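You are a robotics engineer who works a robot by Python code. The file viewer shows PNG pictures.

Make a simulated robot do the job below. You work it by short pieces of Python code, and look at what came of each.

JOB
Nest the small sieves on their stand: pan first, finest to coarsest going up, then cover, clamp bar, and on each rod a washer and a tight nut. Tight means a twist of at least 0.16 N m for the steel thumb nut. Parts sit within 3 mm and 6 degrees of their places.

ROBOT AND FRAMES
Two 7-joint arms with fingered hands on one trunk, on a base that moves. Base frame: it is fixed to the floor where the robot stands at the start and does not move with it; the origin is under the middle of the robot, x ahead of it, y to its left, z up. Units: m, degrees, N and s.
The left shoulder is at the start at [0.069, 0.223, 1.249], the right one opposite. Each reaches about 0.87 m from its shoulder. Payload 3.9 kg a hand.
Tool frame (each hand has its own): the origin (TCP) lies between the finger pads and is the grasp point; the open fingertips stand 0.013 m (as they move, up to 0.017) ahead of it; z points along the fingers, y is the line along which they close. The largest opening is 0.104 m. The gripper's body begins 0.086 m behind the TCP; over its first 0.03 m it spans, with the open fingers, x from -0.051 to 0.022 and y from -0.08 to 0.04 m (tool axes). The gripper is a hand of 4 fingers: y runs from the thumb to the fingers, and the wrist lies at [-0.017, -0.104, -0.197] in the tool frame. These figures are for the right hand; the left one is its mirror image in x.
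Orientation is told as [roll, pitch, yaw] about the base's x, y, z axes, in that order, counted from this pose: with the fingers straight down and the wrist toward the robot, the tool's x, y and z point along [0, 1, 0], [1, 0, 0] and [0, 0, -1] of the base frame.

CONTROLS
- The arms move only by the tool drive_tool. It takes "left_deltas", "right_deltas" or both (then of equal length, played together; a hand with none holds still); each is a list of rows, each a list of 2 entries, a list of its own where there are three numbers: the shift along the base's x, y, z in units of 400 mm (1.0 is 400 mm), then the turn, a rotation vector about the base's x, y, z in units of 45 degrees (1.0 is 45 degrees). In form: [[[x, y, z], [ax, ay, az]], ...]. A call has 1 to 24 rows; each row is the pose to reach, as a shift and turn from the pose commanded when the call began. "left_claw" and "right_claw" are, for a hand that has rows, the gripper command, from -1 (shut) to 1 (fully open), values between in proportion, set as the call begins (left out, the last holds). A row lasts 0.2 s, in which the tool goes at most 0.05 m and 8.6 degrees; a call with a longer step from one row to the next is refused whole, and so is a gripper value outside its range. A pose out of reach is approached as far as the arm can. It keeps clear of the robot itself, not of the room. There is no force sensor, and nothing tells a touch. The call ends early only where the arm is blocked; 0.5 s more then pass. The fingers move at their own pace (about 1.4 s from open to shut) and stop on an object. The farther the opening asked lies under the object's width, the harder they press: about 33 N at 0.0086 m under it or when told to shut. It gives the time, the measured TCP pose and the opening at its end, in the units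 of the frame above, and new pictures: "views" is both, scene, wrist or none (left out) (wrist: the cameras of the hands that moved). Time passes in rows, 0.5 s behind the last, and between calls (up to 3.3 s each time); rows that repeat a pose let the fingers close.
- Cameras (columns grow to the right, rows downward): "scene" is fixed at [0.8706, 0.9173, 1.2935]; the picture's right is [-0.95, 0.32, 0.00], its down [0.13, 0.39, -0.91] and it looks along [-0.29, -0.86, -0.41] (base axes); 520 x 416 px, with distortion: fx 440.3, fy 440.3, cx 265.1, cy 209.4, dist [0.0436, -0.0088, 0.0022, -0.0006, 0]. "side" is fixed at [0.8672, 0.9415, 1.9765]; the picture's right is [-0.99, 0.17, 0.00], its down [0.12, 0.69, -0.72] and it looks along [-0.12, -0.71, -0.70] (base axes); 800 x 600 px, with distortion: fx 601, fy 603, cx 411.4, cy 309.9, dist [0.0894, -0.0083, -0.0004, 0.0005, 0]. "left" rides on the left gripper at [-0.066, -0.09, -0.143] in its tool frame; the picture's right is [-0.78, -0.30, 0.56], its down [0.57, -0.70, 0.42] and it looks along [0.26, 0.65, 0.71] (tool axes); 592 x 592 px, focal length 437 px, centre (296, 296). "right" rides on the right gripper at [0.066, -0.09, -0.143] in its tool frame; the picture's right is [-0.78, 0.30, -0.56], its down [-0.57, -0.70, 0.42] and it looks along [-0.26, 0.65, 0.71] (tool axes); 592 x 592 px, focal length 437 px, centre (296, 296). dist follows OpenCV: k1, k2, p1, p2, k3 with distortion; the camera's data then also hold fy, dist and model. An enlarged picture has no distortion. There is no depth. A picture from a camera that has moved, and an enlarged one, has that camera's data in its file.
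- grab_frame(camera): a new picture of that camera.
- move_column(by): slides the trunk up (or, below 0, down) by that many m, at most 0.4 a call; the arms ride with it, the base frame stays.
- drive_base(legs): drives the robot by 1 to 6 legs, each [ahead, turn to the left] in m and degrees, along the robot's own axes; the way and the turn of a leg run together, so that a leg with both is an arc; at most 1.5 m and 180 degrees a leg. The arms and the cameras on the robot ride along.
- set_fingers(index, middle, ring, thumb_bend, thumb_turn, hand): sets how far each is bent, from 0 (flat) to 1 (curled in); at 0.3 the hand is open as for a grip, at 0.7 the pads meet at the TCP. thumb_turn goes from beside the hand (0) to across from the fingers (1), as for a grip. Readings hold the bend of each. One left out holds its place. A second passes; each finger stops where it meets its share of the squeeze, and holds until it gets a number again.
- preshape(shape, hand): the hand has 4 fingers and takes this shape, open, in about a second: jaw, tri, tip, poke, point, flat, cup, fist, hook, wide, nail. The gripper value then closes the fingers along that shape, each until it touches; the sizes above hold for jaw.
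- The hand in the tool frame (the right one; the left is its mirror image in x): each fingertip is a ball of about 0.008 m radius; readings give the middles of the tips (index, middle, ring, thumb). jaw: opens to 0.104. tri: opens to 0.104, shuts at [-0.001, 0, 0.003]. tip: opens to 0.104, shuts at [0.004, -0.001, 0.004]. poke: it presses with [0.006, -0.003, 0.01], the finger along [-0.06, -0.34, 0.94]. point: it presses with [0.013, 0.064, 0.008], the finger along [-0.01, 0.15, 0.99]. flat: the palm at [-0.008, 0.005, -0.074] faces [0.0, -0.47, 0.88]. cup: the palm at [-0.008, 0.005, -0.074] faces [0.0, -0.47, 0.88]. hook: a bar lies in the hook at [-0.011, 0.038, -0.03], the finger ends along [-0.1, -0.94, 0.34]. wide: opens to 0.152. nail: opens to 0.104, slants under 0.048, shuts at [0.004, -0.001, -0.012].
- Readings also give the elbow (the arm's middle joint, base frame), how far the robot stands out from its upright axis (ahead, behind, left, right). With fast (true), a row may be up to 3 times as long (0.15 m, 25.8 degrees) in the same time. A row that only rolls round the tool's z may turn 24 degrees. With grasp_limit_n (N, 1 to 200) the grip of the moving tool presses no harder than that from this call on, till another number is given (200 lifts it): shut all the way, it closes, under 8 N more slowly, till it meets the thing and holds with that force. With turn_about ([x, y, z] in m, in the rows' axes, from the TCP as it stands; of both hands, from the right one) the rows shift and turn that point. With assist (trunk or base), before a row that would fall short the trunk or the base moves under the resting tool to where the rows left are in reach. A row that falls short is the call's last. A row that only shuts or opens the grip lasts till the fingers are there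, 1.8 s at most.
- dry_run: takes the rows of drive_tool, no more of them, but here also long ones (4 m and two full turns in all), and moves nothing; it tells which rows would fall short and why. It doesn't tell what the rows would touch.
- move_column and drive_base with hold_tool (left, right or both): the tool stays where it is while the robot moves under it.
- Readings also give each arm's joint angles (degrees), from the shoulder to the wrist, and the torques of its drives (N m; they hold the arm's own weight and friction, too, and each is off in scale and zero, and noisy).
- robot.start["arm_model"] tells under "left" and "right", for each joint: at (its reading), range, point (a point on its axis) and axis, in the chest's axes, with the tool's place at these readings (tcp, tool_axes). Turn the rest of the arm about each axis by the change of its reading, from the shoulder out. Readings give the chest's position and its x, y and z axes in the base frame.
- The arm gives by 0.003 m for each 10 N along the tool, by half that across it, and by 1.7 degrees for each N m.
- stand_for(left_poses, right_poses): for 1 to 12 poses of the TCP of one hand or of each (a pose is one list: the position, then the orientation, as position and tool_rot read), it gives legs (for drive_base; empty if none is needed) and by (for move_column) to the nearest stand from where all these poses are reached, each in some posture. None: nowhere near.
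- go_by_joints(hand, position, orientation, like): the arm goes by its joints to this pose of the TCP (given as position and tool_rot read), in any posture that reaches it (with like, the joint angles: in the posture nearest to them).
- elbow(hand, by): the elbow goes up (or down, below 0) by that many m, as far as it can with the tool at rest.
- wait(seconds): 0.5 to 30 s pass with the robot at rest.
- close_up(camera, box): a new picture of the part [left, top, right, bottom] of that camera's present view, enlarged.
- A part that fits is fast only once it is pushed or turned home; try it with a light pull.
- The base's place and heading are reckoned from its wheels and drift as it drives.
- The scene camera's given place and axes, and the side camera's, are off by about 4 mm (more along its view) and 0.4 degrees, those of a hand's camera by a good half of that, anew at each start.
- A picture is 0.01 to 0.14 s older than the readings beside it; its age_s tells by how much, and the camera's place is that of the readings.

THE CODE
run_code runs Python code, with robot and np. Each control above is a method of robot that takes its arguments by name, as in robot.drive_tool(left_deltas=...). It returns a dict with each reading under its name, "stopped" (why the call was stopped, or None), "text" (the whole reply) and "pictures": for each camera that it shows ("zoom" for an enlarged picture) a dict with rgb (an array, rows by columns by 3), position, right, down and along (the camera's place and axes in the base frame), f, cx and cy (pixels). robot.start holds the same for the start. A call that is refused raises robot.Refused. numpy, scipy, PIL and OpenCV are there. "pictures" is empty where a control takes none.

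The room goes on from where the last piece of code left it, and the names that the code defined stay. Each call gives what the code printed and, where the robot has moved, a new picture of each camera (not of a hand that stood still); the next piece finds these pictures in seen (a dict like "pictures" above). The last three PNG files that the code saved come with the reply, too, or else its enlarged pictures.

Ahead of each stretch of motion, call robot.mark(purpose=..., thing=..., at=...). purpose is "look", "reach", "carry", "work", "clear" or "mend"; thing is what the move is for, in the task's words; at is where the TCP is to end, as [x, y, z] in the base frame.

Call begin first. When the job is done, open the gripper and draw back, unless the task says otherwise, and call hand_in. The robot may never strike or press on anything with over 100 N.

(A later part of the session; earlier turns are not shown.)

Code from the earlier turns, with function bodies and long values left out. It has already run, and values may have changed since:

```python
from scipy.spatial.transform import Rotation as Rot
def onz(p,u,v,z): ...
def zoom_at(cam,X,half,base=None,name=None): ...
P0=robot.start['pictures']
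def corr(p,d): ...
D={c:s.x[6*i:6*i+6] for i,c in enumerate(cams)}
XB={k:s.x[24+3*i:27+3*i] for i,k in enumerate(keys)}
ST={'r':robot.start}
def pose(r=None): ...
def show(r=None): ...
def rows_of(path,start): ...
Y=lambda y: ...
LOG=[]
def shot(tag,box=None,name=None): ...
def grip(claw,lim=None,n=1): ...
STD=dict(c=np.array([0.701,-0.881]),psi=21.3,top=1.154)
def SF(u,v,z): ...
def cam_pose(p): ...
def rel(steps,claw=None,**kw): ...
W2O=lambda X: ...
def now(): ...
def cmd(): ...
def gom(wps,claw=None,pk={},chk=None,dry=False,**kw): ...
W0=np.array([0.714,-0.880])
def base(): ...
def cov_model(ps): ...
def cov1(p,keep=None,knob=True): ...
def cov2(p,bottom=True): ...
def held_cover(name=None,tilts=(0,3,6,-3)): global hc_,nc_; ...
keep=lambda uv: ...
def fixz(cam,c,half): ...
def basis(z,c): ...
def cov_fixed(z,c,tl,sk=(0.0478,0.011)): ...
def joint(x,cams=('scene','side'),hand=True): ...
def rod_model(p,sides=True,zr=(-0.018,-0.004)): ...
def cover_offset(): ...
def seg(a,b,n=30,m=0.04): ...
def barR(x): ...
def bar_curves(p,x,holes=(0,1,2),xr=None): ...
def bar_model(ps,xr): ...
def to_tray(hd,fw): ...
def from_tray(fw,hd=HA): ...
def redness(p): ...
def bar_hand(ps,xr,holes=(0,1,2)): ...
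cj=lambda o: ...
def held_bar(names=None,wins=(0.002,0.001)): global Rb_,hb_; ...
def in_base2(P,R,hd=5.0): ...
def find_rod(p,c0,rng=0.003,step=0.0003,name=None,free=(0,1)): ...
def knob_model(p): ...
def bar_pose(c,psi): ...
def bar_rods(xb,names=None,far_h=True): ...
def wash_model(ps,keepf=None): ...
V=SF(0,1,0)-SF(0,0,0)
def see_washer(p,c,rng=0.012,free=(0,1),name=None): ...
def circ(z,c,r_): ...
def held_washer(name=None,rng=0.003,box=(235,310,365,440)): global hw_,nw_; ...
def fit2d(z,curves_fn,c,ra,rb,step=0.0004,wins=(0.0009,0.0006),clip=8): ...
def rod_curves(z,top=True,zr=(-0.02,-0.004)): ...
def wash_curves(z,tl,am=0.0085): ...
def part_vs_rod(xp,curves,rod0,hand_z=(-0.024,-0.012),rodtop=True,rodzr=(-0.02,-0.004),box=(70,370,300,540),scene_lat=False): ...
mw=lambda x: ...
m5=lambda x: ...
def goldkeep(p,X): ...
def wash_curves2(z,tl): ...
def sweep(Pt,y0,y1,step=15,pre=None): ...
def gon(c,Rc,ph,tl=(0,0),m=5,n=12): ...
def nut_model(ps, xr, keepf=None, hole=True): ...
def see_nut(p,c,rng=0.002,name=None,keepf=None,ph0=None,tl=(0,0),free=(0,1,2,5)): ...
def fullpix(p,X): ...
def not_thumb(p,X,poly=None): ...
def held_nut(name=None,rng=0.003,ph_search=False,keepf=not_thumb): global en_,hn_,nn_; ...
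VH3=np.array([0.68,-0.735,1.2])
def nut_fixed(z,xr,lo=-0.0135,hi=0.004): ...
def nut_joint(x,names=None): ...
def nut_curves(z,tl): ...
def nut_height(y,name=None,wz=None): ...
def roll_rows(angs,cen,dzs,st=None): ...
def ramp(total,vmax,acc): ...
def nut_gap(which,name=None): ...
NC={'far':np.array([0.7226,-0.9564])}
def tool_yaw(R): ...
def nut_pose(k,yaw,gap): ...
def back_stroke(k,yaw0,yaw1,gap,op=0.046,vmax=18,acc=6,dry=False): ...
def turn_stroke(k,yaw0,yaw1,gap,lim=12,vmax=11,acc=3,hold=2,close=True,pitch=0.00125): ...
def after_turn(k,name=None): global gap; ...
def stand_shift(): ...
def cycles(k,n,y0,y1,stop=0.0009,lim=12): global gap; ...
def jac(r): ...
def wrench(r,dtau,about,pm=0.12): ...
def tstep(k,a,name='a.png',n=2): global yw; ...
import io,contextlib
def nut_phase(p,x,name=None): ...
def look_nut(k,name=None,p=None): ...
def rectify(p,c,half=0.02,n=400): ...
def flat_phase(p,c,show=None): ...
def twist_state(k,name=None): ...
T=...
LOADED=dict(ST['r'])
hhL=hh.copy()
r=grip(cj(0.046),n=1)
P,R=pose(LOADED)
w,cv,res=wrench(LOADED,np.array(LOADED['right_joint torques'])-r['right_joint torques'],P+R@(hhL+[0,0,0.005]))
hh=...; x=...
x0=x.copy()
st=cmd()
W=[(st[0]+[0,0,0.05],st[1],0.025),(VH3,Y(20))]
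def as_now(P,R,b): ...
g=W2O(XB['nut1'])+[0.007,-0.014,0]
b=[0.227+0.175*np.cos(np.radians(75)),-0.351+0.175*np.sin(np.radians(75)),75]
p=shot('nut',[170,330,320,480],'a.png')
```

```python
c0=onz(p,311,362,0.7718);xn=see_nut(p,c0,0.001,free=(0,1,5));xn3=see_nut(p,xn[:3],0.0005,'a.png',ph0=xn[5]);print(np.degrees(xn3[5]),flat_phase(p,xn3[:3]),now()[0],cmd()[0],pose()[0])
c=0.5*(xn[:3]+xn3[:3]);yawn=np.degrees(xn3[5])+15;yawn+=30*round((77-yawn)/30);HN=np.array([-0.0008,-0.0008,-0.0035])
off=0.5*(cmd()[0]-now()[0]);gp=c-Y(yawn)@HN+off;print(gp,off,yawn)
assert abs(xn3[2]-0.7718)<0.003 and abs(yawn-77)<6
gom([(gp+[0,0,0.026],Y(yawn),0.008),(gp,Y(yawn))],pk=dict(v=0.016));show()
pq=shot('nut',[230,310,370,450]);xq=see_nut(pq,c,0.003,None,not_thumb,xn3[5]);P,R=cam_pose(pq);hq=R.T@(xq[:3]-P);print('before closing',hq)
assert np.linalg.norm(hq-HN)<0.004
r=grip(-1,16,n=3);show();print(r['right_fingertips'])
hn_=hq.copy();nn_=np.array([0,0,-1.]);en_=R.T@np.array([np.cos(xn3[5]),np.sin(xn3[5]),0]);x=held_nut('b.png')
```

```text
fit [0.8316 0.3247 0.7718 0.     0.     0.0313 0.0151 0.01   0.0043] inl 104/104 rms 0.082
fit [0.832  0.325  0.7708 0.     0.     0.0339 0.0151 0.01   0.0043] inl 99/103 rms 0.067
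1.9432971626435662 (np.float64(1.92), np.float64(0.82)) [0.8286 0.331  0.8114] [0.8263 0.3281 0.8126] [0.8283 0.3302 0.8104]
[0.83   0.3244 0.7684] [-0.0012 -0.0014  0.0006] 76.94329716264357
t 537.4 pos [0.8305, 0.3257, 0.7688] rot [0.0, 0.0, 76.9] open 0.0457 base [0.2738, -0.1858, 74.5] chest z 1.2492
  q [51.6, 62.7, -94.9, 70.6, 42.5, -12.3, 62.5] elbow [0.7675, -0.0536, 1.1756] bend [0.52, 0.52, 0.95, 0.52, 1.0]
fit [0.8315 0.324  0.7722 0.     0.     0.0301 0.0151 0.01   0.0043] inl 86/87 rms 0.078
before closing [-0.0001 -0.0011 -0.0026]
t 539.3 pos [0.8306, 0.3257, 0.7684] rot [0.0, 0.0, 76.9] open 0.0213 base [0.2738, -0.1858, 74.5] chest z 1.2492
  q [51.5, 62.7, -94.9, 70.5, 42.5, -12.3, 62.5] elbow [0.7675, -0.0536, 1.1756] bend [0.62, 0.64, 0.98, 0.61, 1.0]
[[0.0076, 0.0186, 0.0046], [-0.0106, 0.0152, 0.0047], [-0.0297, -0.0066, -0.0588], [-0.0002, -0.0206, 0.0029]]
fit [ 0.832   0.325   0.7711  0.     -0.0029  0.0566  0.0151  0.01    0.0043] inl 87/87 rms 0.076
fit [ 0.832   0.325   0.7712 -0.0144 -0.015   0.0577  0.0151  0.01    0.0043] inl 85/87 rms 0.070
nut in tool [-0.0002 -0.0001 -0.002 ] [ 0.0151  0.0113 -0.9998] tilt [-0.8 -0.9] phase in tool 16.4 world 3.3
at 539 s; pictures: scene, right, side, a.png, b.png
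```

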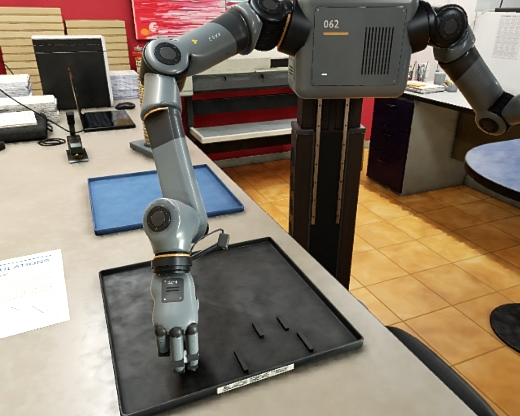

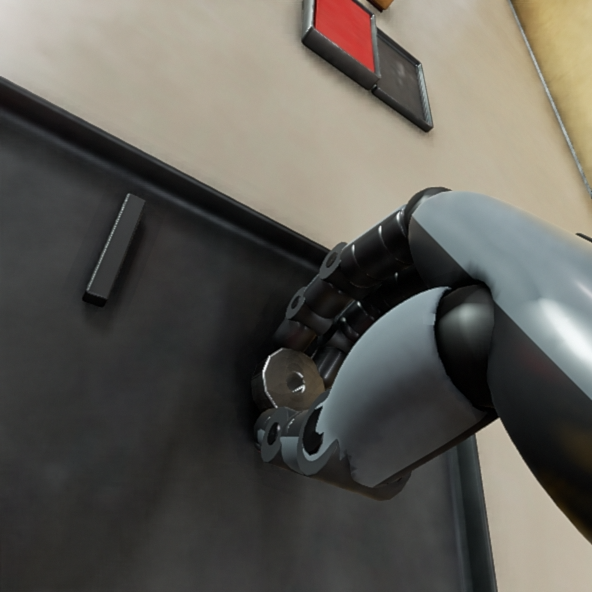

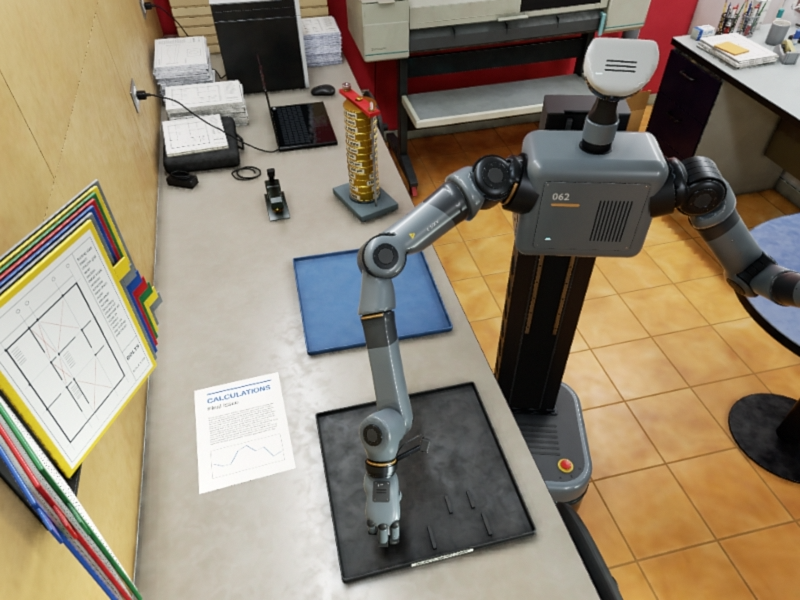

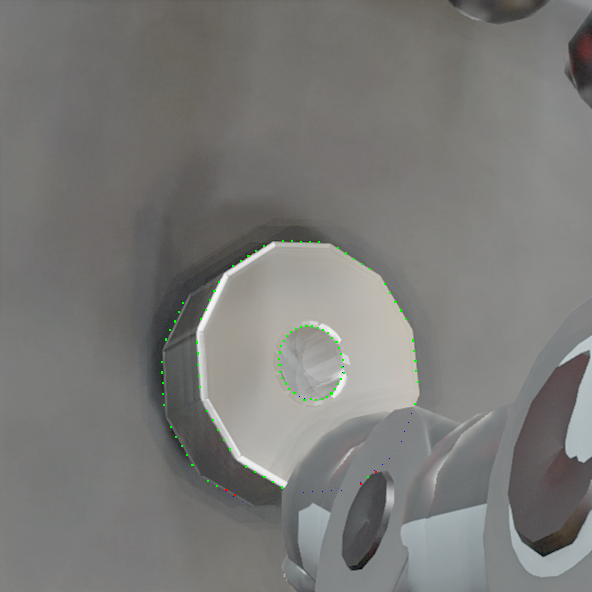

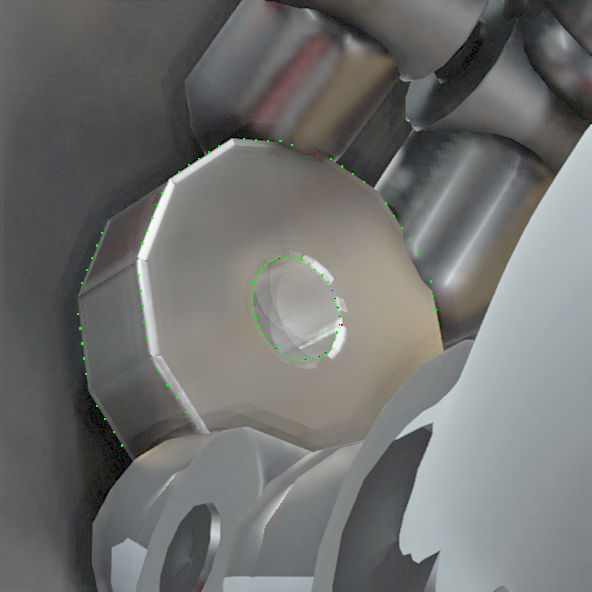

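```python
st=cmd();bn=base();rn=SF(0,0.0779,1.15)
def test(back,hd,y0,y1):
    b=[bn[0]-back*np.cos(np.radians(bn[2])),bn[1]-back*np.sin(np.radians(bn[2])),hd]
    pre=[(st[0]+[0,0,0.06],st[1]),as_now(VH3,Y(20),b),as_now(rn,Y(y0),b)];rows=rows_of(pre,st)
    a0=tool_yaw(pre[-1][1])-tool_yaw(st[1]);ys=np.r_[np.linspace(0,y1-y0,8)[1:],np.linspace(y1-y0,0,7)[1:],np.linspace(0,y1-y0,7)[1:]]
    rows+=[[rows[-1][0],[0.0,0.0,float((a0+a)/45)]] for a in ys]
    print(back,hd,y0,y1,robot.dry_run(right_deltas=rows)['text'].split('\n')[0][:230])
for back in(0.175,0.11,0.06):
    for y0,y1 in((50,-140),(80,-130)):test(back,5,y0,y1)
```

```text
0.175 5 50 -140 right hand would fall short: row 10, 22 (row 10: joint 6 at its end (1 is at the shoulder); short by 0.0 m and 23.0 degrees; another posture of the arm reaches the last pose; with assist the robot looks for a place from which the 
0.175 5 80 -130 right hand would fall short: row 10, 22 (row 10: joint 6 at its end (1 is at the shoulder); short by 0.0 m and 15.0 degrees; another posture of the arm reaches the last pose; with assist the robot looks for a place from which the 
0.11 5 50 -140 every row is in reach
0.11 5 80 -130 every row is in reach
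0.06 5 50 -140 right hand would fall short: row 10, 22 (row 10: joint 1, 6 at its end (1 is at the shoulder); short by 0.001 m and 12.0 degrees; another posture of the arm reaches the last pose; with assist the robot looks for a place from which
0.06 5 80 -130 every row is in reach
at 539 s; pictures: scene, side
```

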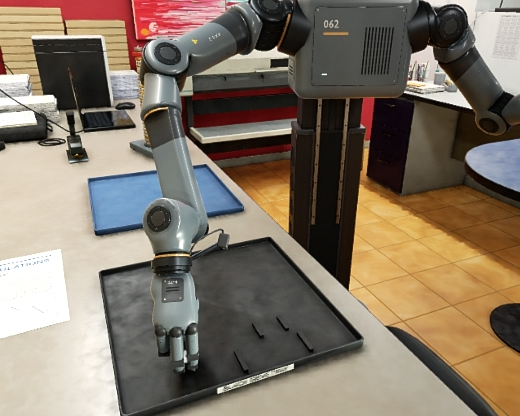

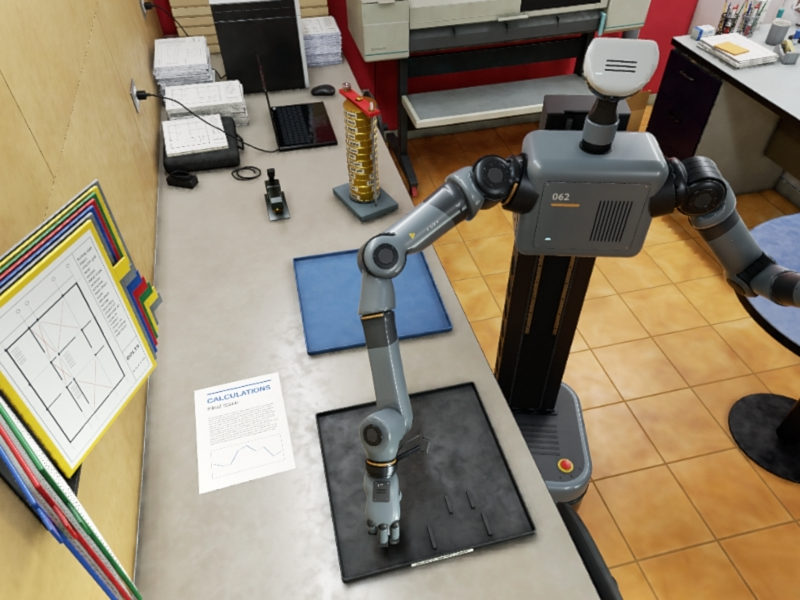

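```python
robot.mark(purpose='carry',thing='second nut',at=list(map(float,SF(0,0.078,1.15))))
P,R=cmd();bf=[bn[0]-0.11*np.cos(np.radians(bn[2])),bn[1]-0.11*np.sin(np.radians(bn[2])),5.0]
gom([(P+[0,0,0.06],R,0.03),as_now(VH3+[0,-0.005,0],Y(22),bf)],pk=dict(startv=0.2,acc=0.3,v=0.046));show();print(ST['r']['right_fingertips'])
assert not ST['r'].get('stopped') and ST['r']['right_opening']>0.014
from_tray(0.11,6.5);show();print(ST['r']['right_fingertips'])
x=held_nut();y=nut_joint(x,['c.png','a.png','b.png'])
```

```text
t 542.8 pos [0.8478, 0.0652, 1.2011] rot [-0.1, 0.3, 91.5] open 0.0196 base [0.2738, -0.1858, 74.5] chest z 1.2474
  q [100.4, 139.3, -87.1, 123.2, 117.2, -66.0, -13.1] elbow [0.7179, -0.3494, 1.3277] bend [0.62, 0.64, 1.0, 0.62, 1.0]
[[0.0083, 0.0187, 0.0033], [-0.0106, 0.0152, 0.0047], [-0.0302, -0.0039, -0.0641], [-0.0002, -0.0206, 0.0029]]
t 547.2 pos [0.6741, -0.747, 1.2009] rot [-0.1, 0.1, 21.2] open 0.0188 base [0.2437, -0.2884, 4.1] chest z 1.2467
  q [100.3, 139.5, -87.1, 123.4, 117.2, -65.7, -13.2] elbow [0.2428, -0.7649, 1.3261] bend [0.62, 0.64, 1.0, 0.62, 1.0]
[[0.0079, 0.0188, 0.0034], [-0.0111, 0.0147, 0.0058], [-0.0302, -0.0039, -0.0641], [-0.0002, -0.0206, 0.0029]]
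fit [ 0.6745 -0.75    1.2028 -0.0235  0.0064 -0.9134  0.0151  0.01    0.0043] inl 83/84 rms 0.070
fit [ 0.6744 -0.75    1.203  -0.0183  0.0148 -0.9152  0.0151  0.01    0.0043] inl 83/86 rms 0.066
nut in tool [-0.0013  0.0005 -0.0016] [ 0.0072  0.0173 -0.9998] tilt [-1.   0.8] phase in tool 16.4 world 7.6
fit [ 0.6742 -0.7499  1.2033 -0.004   0.0254 -0.9044  0.0044  0.0027  0.0043 -0.0028] inl 228/237 rms 0.095
tilt [-0.23  1.45]
at 547 s; pictures: scene, right, left, side, c.png, a.png, b.png
```

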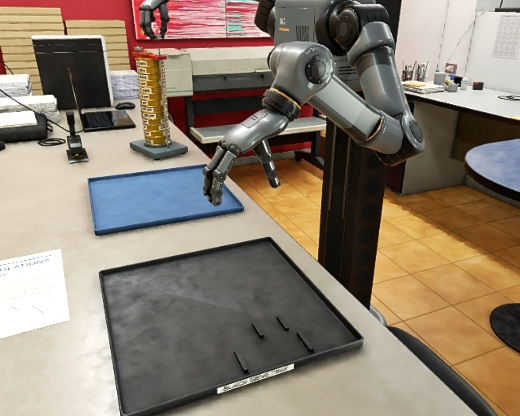

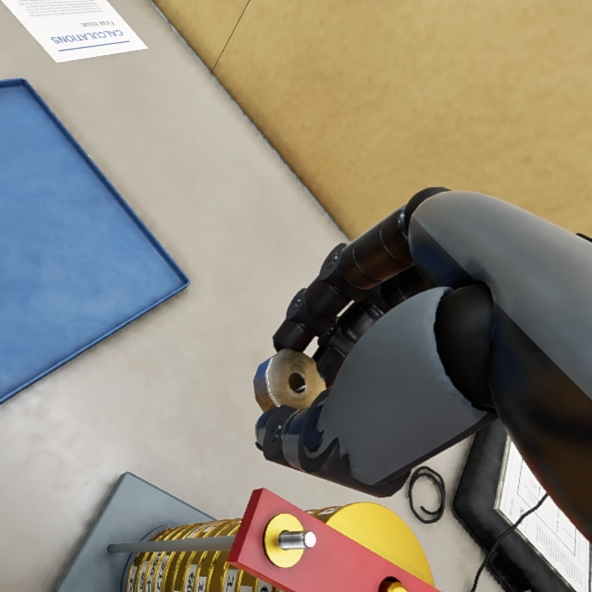

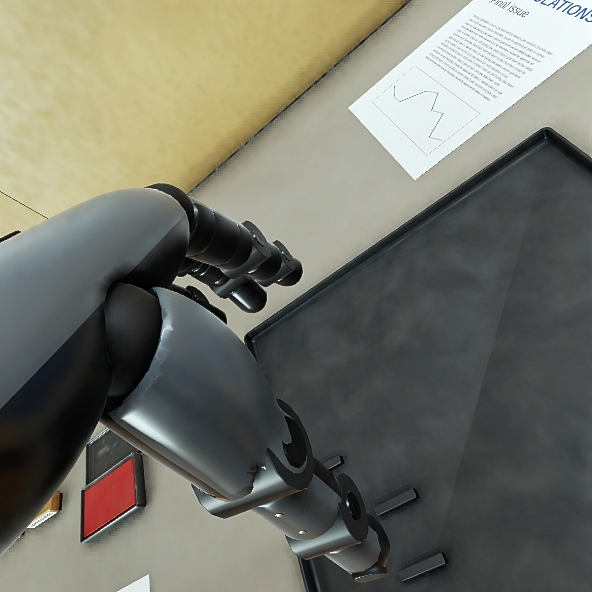

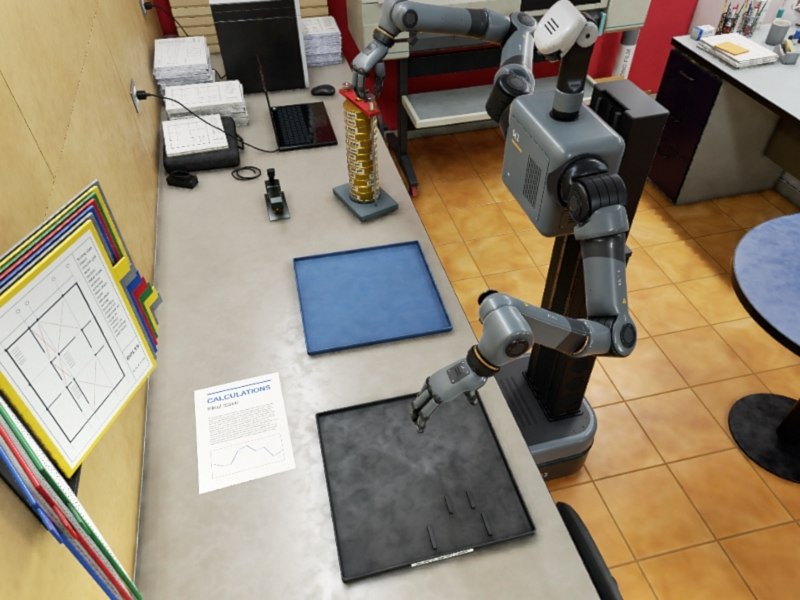

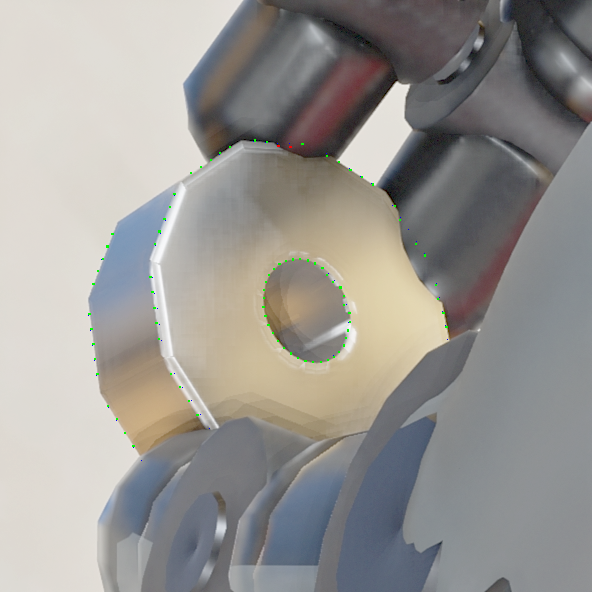

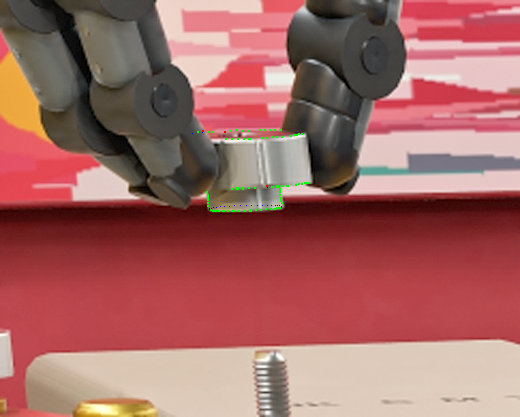

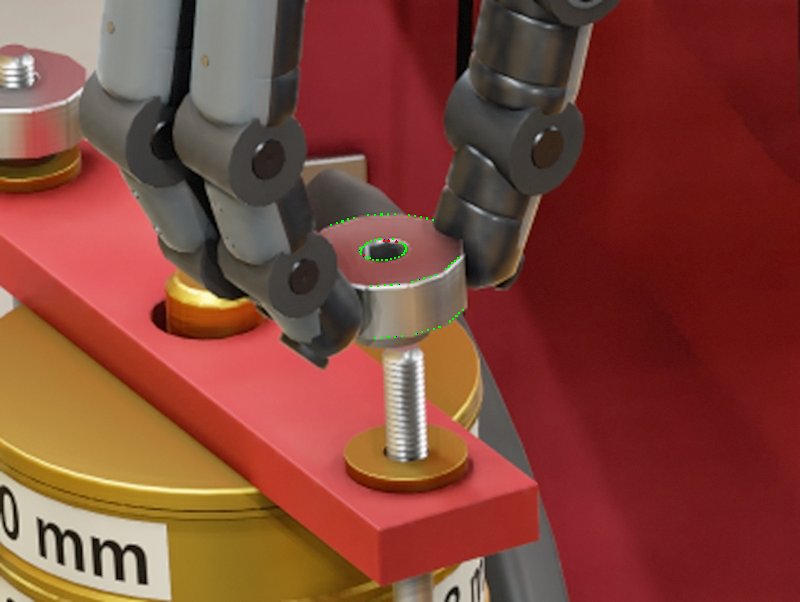

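```python
pf=shot('st');pr=shot('rod',[250,485,350,585]);rn=find_rod(pr,onz(pf,310,540,1.154),0.002);print(rn,SF(0,0.0779,1.154));STD['c']=(rn-V*0.0779)[:2]
P,R=cam_pose(held_nut.p);nn_=R.T@Rot.from_rotvec([y[3],y[4],0]).apply([0,0,1]);hn_=R.T@(y[:3]-P)
Rh=Y(22);off=0.5*(cmd()[0]-now()[0]);Ph=rn+[0,0,0.015+0.006]-Rh@hn_+off
gom([(np.r_[Ph[:2]+[0.001,0.012],Ph[2]+0.014],Rh,0.012),(Ph,Rh)],pk=dict(v=0.025,startv=0.3,slow=(0.005,0.3),endv=0.3));show();print(ST['r']['right_fingertips'])
x=held_nut();y=nut_joint(x)
dd=part_vs_rod(y,nut_curves,np.r_[rn[:2],y[2]-0.0215],hand_z=(-0.021,-0.012),rodzr=(-0.02,-0.005),box=(130,330,330,530),scene_lat=True)
ax=Rot.from_rotvec([y[3],y[4],0]).apply([0,0,1]);db=dd+ax*0.015;print('rod top - hub bottom',db*1000)
```

```text
fit [ 0.6616 -0.8164  1.154   0.003   0.0039] inl 72/72 rms 0.041
[ 0.6616 -0.8164  1.154 ] [ 0.6647 -0.8132  1.154 ]
t 549.2 pos [0.6604, -0.8144, 1.1711] rot [0.0, 0.0, 22.2] open 0.0201 base [0.2437, -0.2884, 4.1] chest z 1.2467
  q [99.4, 140.3, -93.0, 113.6, 120.8, -65.7, -27.5] elbow [0.2366, -0.7648, 1.3236] bend [0.61, 0.64, 1.0, 0.61, 1.0]
[[0.0079, 0.0188, 0.0034], [-0.0111, 0.0147, 0.0058], [-0.0302, -0.0039, -0.0641], [0.0007, -0.0193, 0.0018]]
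fit [ 0.6616 -0.8163  1.1741 -0.0003  0.0256 -0.9048  0.0151  0.01    0.0043] inl 83/85 rms 0.079
fit [ 0.6617 -0.8163  1.1739 -0.0164  0.0203 -0.9135  0.0151  0.01    0.0043] inl 86/87 rms 0.077
nut in tool [-0.0009  0.0006 -0.0019] [ 0.0069  0.0232 -0.9997] tilt [-0.9  1.2] phase in tool 15.5 world 7.7
fit [ 0.6615 -0.8163  1.1741 -0.0108  0.0307 -0.9196  0.0038  0.0031  0.0037 -0.0021] inl 226/236 rms 0.085
tilt [-0.62  1.76]
scene lat 2.08 vert -20.23 [0.0055 0.0042] [0.0035 0.003 ] 47 71
side lat 1.91 vert -19.47 [ 0.0056 -0.002 ] [ 0.0038 -0.0021] 64 70
hand lat 0.47 [0.24 0.97 0.  ] 25
rod top - part top (mm) [  2.02   0.15 -20.68] res [-0.1  -0.43  0.08  0.47  0.16]
rod top - hub bottom [ 2.4825  0.3084 -5.6894]
at 549 s; pictures: scene, right, side, a.png, b.png, c.png
```

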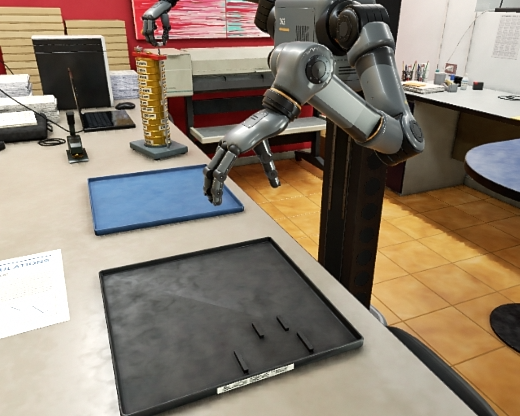

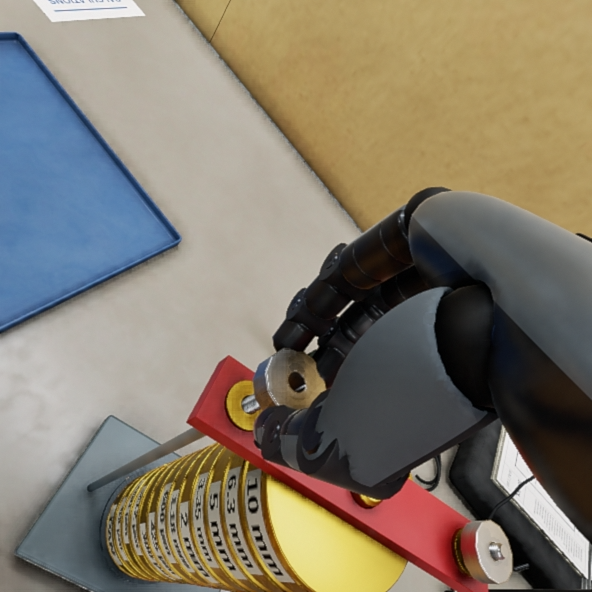

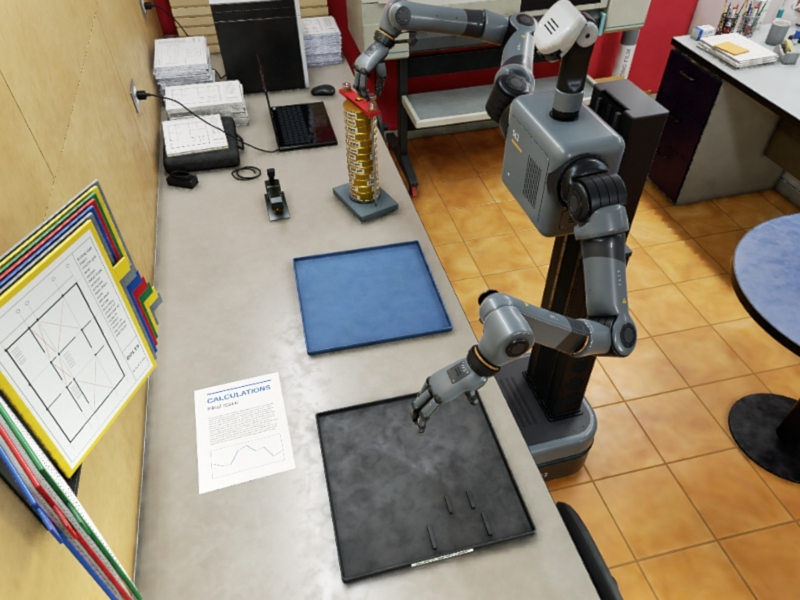

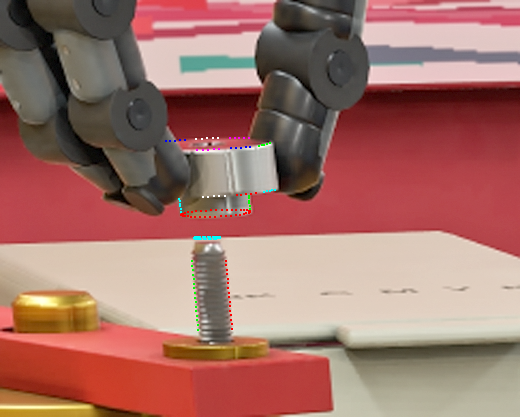

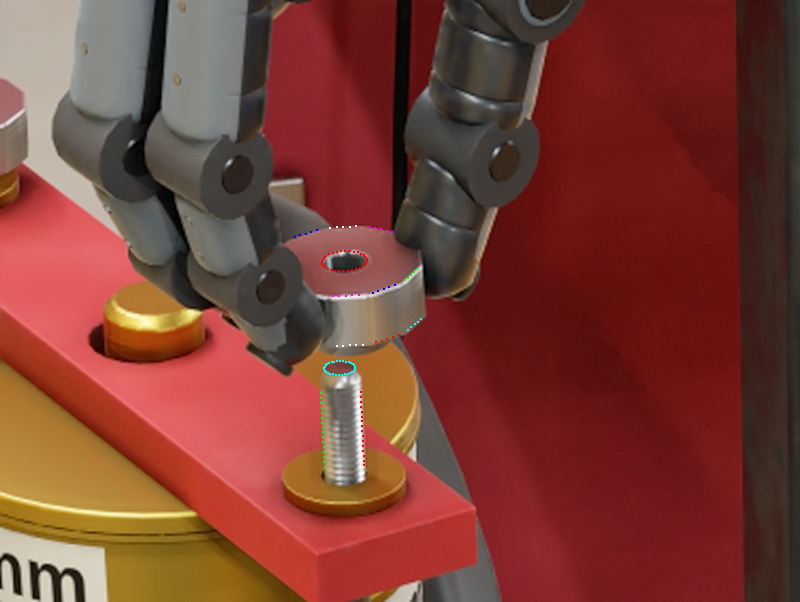

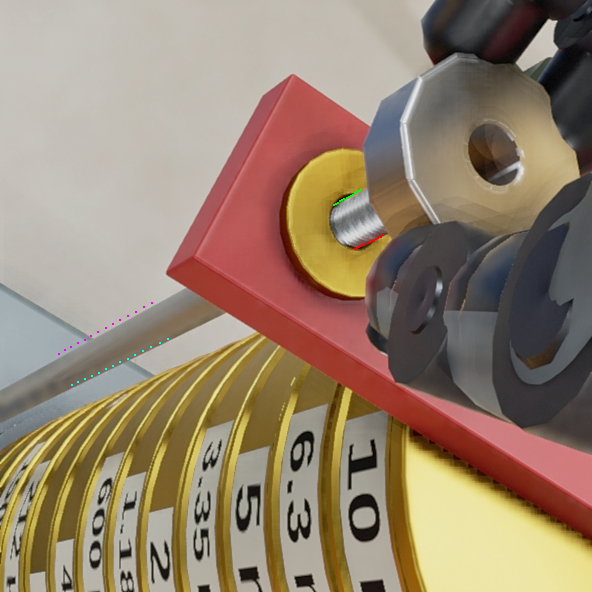

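```python
print(cmd(),pose(),ST['r']['right_opening'],db,dd)
```

```text
(array([ 0.661 , -0.8149,  1.1732]), array([[-0.3779,  0.9259, -0.0008],
       [ 0.9259,  0.3779, -0.0006],
       [-0.0003, -0.0009, -1.    ]])) (array([ 0.6604, -0.8144,  1.1711]), array([[-0.3778,  0.9259,  0.    ],
       [ 0.9259,  0.3778,  0.    ],
       [ 0.    ,  0.    , -1.    ]])) 0.0201 [ 0.0025  0.0003 -0.0057] [ 0.002   0.0001 -0.0207]
at 549 s; pictures: scene, side
```

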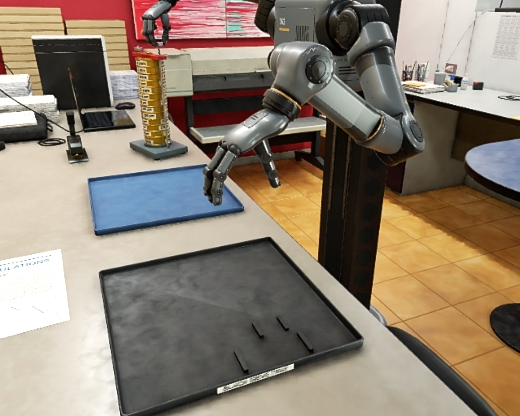

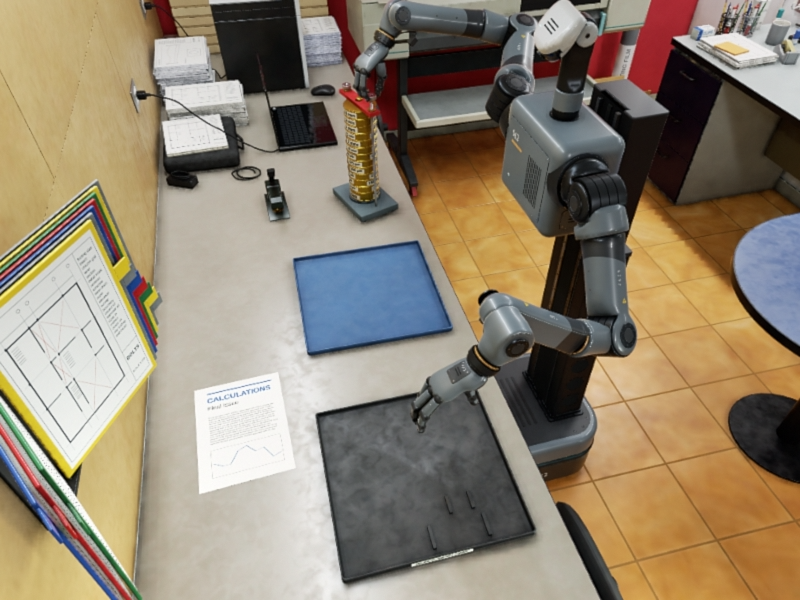

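```python
robot.mark(purpose='carry',thing='second nut',at=[0.6630,-0.8143,1.149])
PB=cmd()[0].copy()
r=rel([[0.0023,0.0003,-0.001],[0.0023,0.0003,-0.004],[0.0023,0.0003,-0.007],[0.0023,0.0003,-0.010]])
print(r.get('stopped'),r['right_position'],r['right_opening'],r['right_joint torques'])
x=held_nut('b.png');g1=nut_height(x,'a.png');print(x,stand_shift())
```

```text
None [0.663, -0.8159, 1.163] 0.02 [3.21, -1.45, 10.23, -1.63, -0.56, 0.74, -0.04]
fit [ 0.6641 -0.8161  1.1644 -0.0161  0.0204 -0.9168  0.0151  0.01    0.0043] inl 86/86 rms 0.087
fit [ 0.6636 -0.816   1.165  -0.0067  0.0375 -0.917   0.0151  0.01    0.0043] inl 85/87 rms 0.071
nut in tool [-0.0008  0.0003 -0.0024] [-0.0083  0.0354 -0.9993] tilt [-0.4  2.1] phase in tool 15.3 world 7.5
gap hub-washer 18.50 mm [0.0048 0.0025] [0.0038 0.0027] 68 78
[ 0.6636 -0.816   1.165  -0.0067  0.0375 -0.917   0.0151  0.01    0.0043] [np.float64(0.6), np.float64(0.0)]
at 550 s; pictures: scene, right, side, b.png, a.png
```

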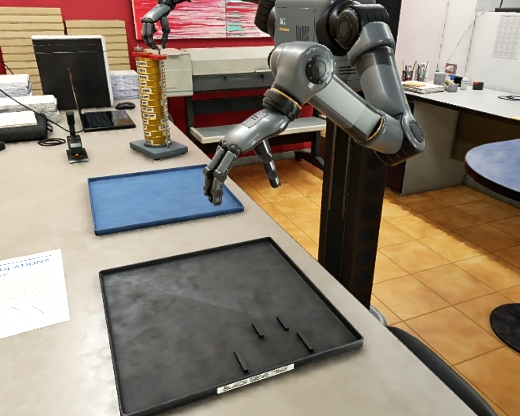

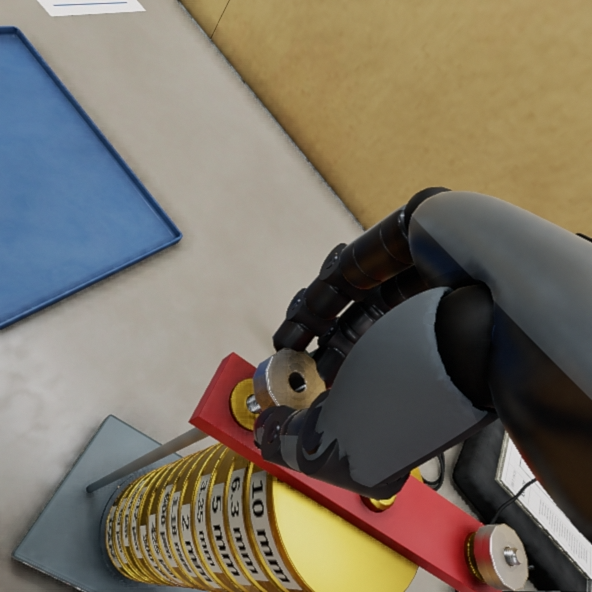

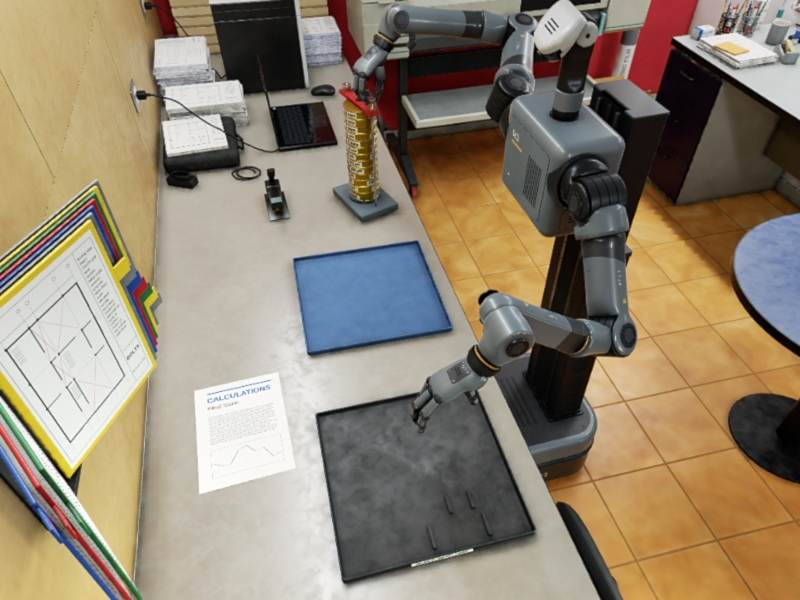

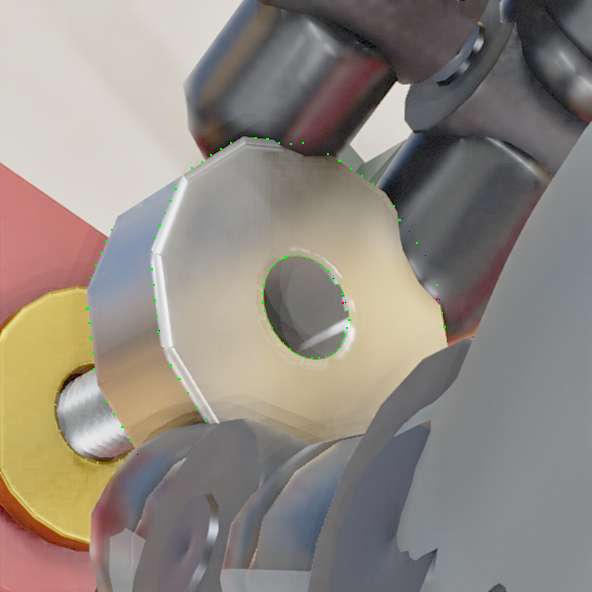

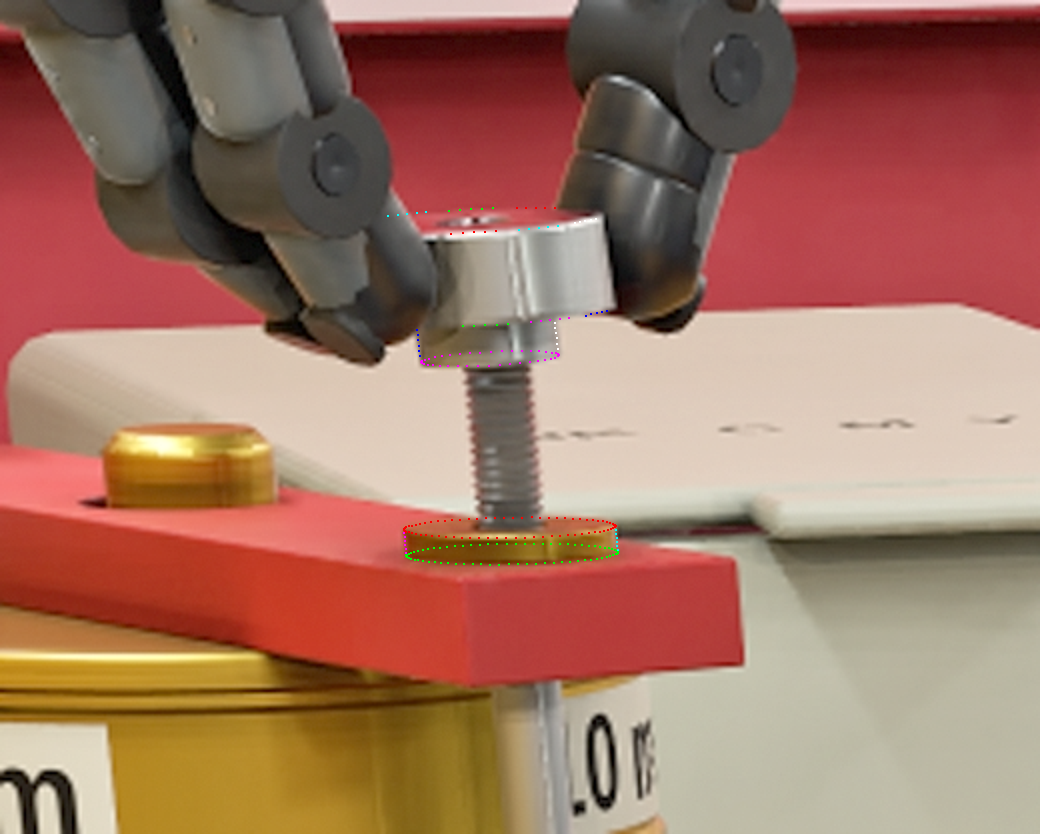

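```python
r=rel([[0,0,-0.003],[0,0,-0.007],[0,0,-0.0105],[0,0,-0.0127],[0,0,-0.014]])
print(r.get('stopped'),r['right_position'],r['right_opening'],r['right_joint torques'])
x=held_nut('b.png');gap=nut_height(x,'a.png');print(x,stand_shift(),cmd())
```

```text
None [0.6627, -0.814, 1.1494] 0.0209 [2.55, -2.62, 9.38, -1.79, -0.59, 0.91, -0.07]
fit [ 0.6617 -0.8148  1.154  -0.0075  0.0365 -0.9876  0.0151  0.01    0.0043] inl 77/81 rms 0.094
fit [ 0.6623 -0.8149  1.1532 -0.0149 -0.0081 -0.9098  0.0151  0.01    0.0043] inl 83/83 rms 0.048
nut in tool [-0.0006 -0.001  -0.003 ] [ 0.0154 -0.003  -0.9999] tilt [-0.9 -0.5] phase in tool 15.6 world 7.9
gap hub-washer 6.21 mm [0.0049 0.0022] [0.0053 0.0029] 70 76
[ 0.6623 -0.8149  1.1532 -0.0149 -0.0081 -0.9098  0.0151  0.01    0.0043] [np.float64(0.6), np.float64(0.0)] (array([ 0.6639, -0.815 ,  1.149 ]), array([[-0.3781,  0.9258, -0.0003],
       [ 0.9258,  0.3781, -0.0009],
       [-0.0007, -0.0006, -1.    ]]))
at 552 s; pictures: scene, right, side, b.png, a.png
```

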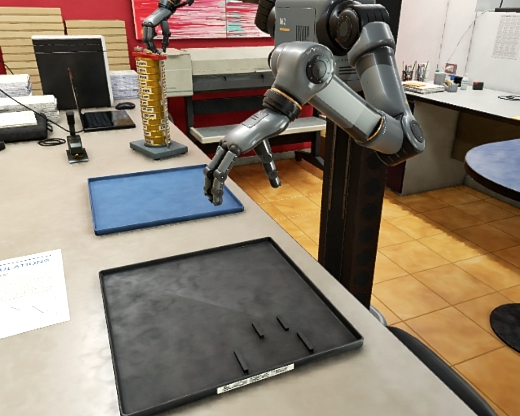

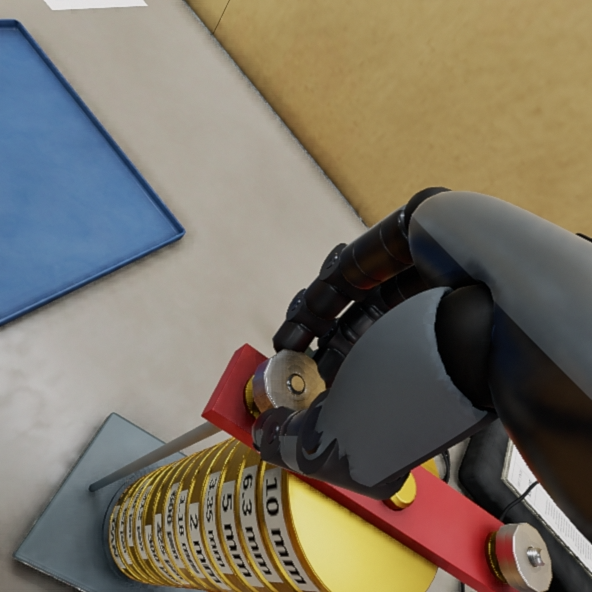

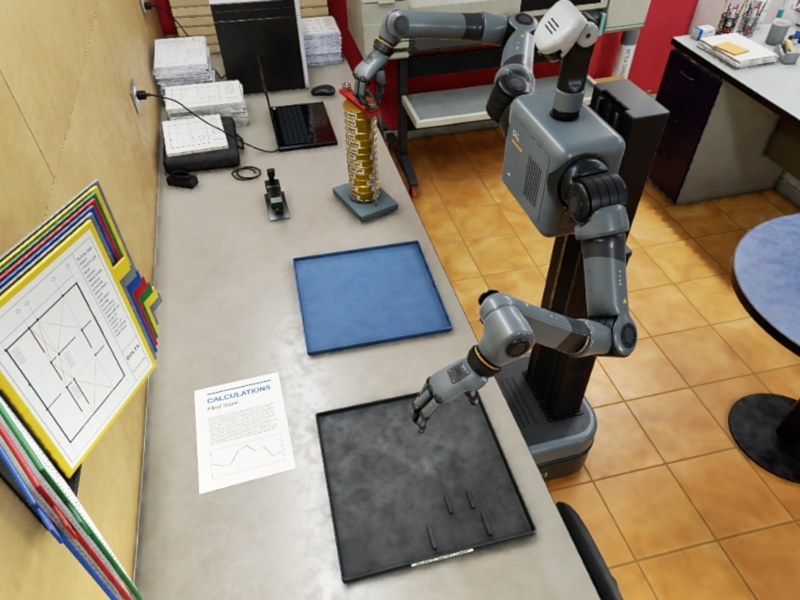

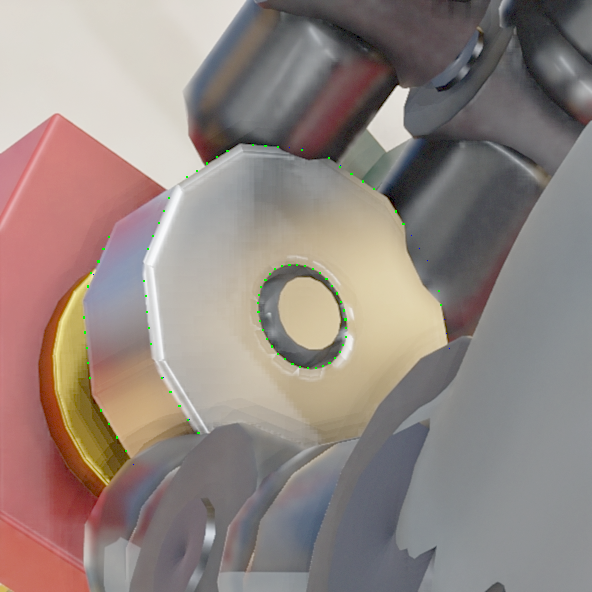

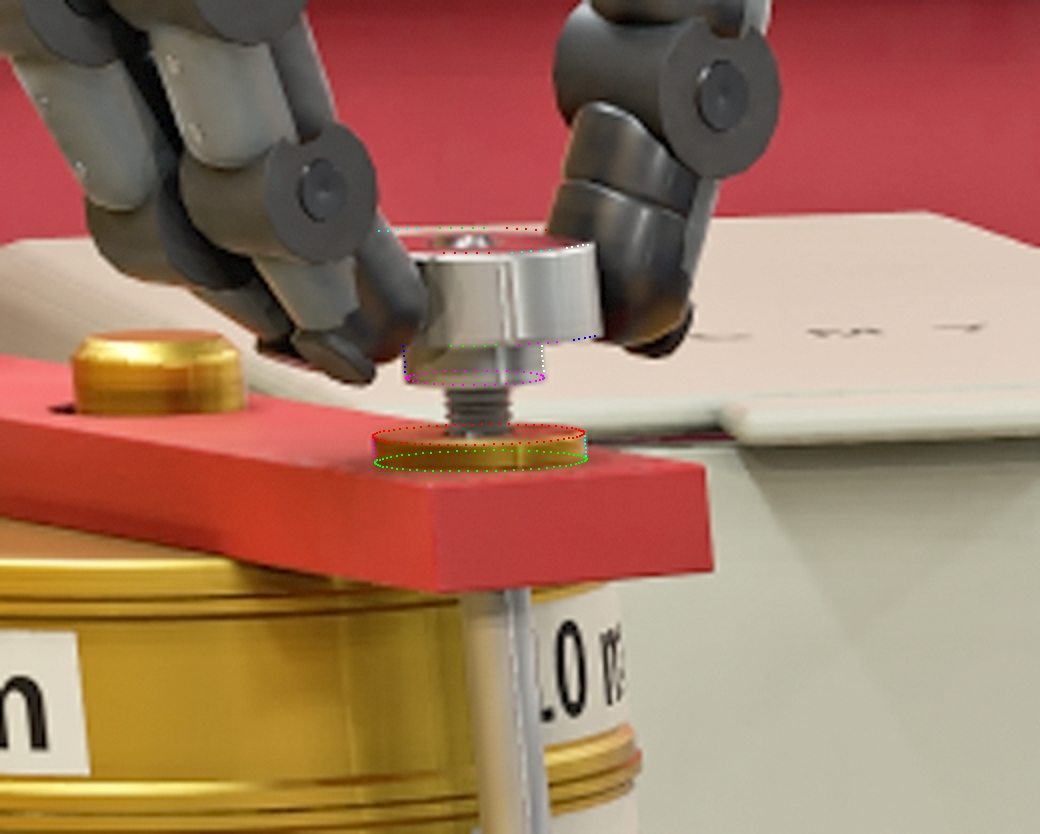

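```python
gs=[]
for i in range(3):
    with contextlib.redirect_stdout(io.StringIO()):
        x0=x.copy();x0[3:5]=0;gs.append(nut_height(x0))
print(np.array(gs)*1e3);gap=float(np.mean(gs));GAP0=gap
NC['near']=np.array([0.6630,-0.8140])
xx,hh=look_nut('near');PH=[flat_phase(LOG[-1],xx[:3])];print(PH)
robot.mark(purpose='work',thing='second nut',at=[0.663,-0.814,1.144])
r=turn_stroke('near',22,-130,gap,lim=12,hold=0,close=False);print(r.get('stopped'))
g_,xx=after_turn('near','a.png');PH.append(flat_phase(LOG[-1],xx[:3]));print(PH,stand_shift())
```

```text
[5.9561 5.9527 5.9468]
nut in tool (mm) [ 0.9 -0.1 -0.9] phase world 7.9 [(73, np.float64(7.9)), (73, np.float64(7.8)), (71, np.float64(7.7)), (71, np.float64(7.9))] hand yaw 22.2 tilt 0.11
[(np.float64(7.86), np.float64(0.76))]
None
nut in tool (mm) [ 0.9  0.5 -1.2] phase world 8.8 [(75, np.float64(9.1)), (74, np.float64(8.5)), (73, np.float64(8.1)), (73, np.float64(8.7))] hand yaw -129.7 tilt 0.12
t 555.9 gap 5.46 open 0.0217 q [59.3, 113.6, -59.5, 116.1, 91.4, -115.6, 150.2] tq [7.99, 8.49, 8.23, -2.23, -1.04, -0.11, -0.06]
[(np.float64(7.86), np.float64(0.76)), (np.float64(7.85), np.float64(0.8))] [np.float64(0.7), np.float64(0.0)]
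at 556 s; pictures: scene, right, side, a.png
```

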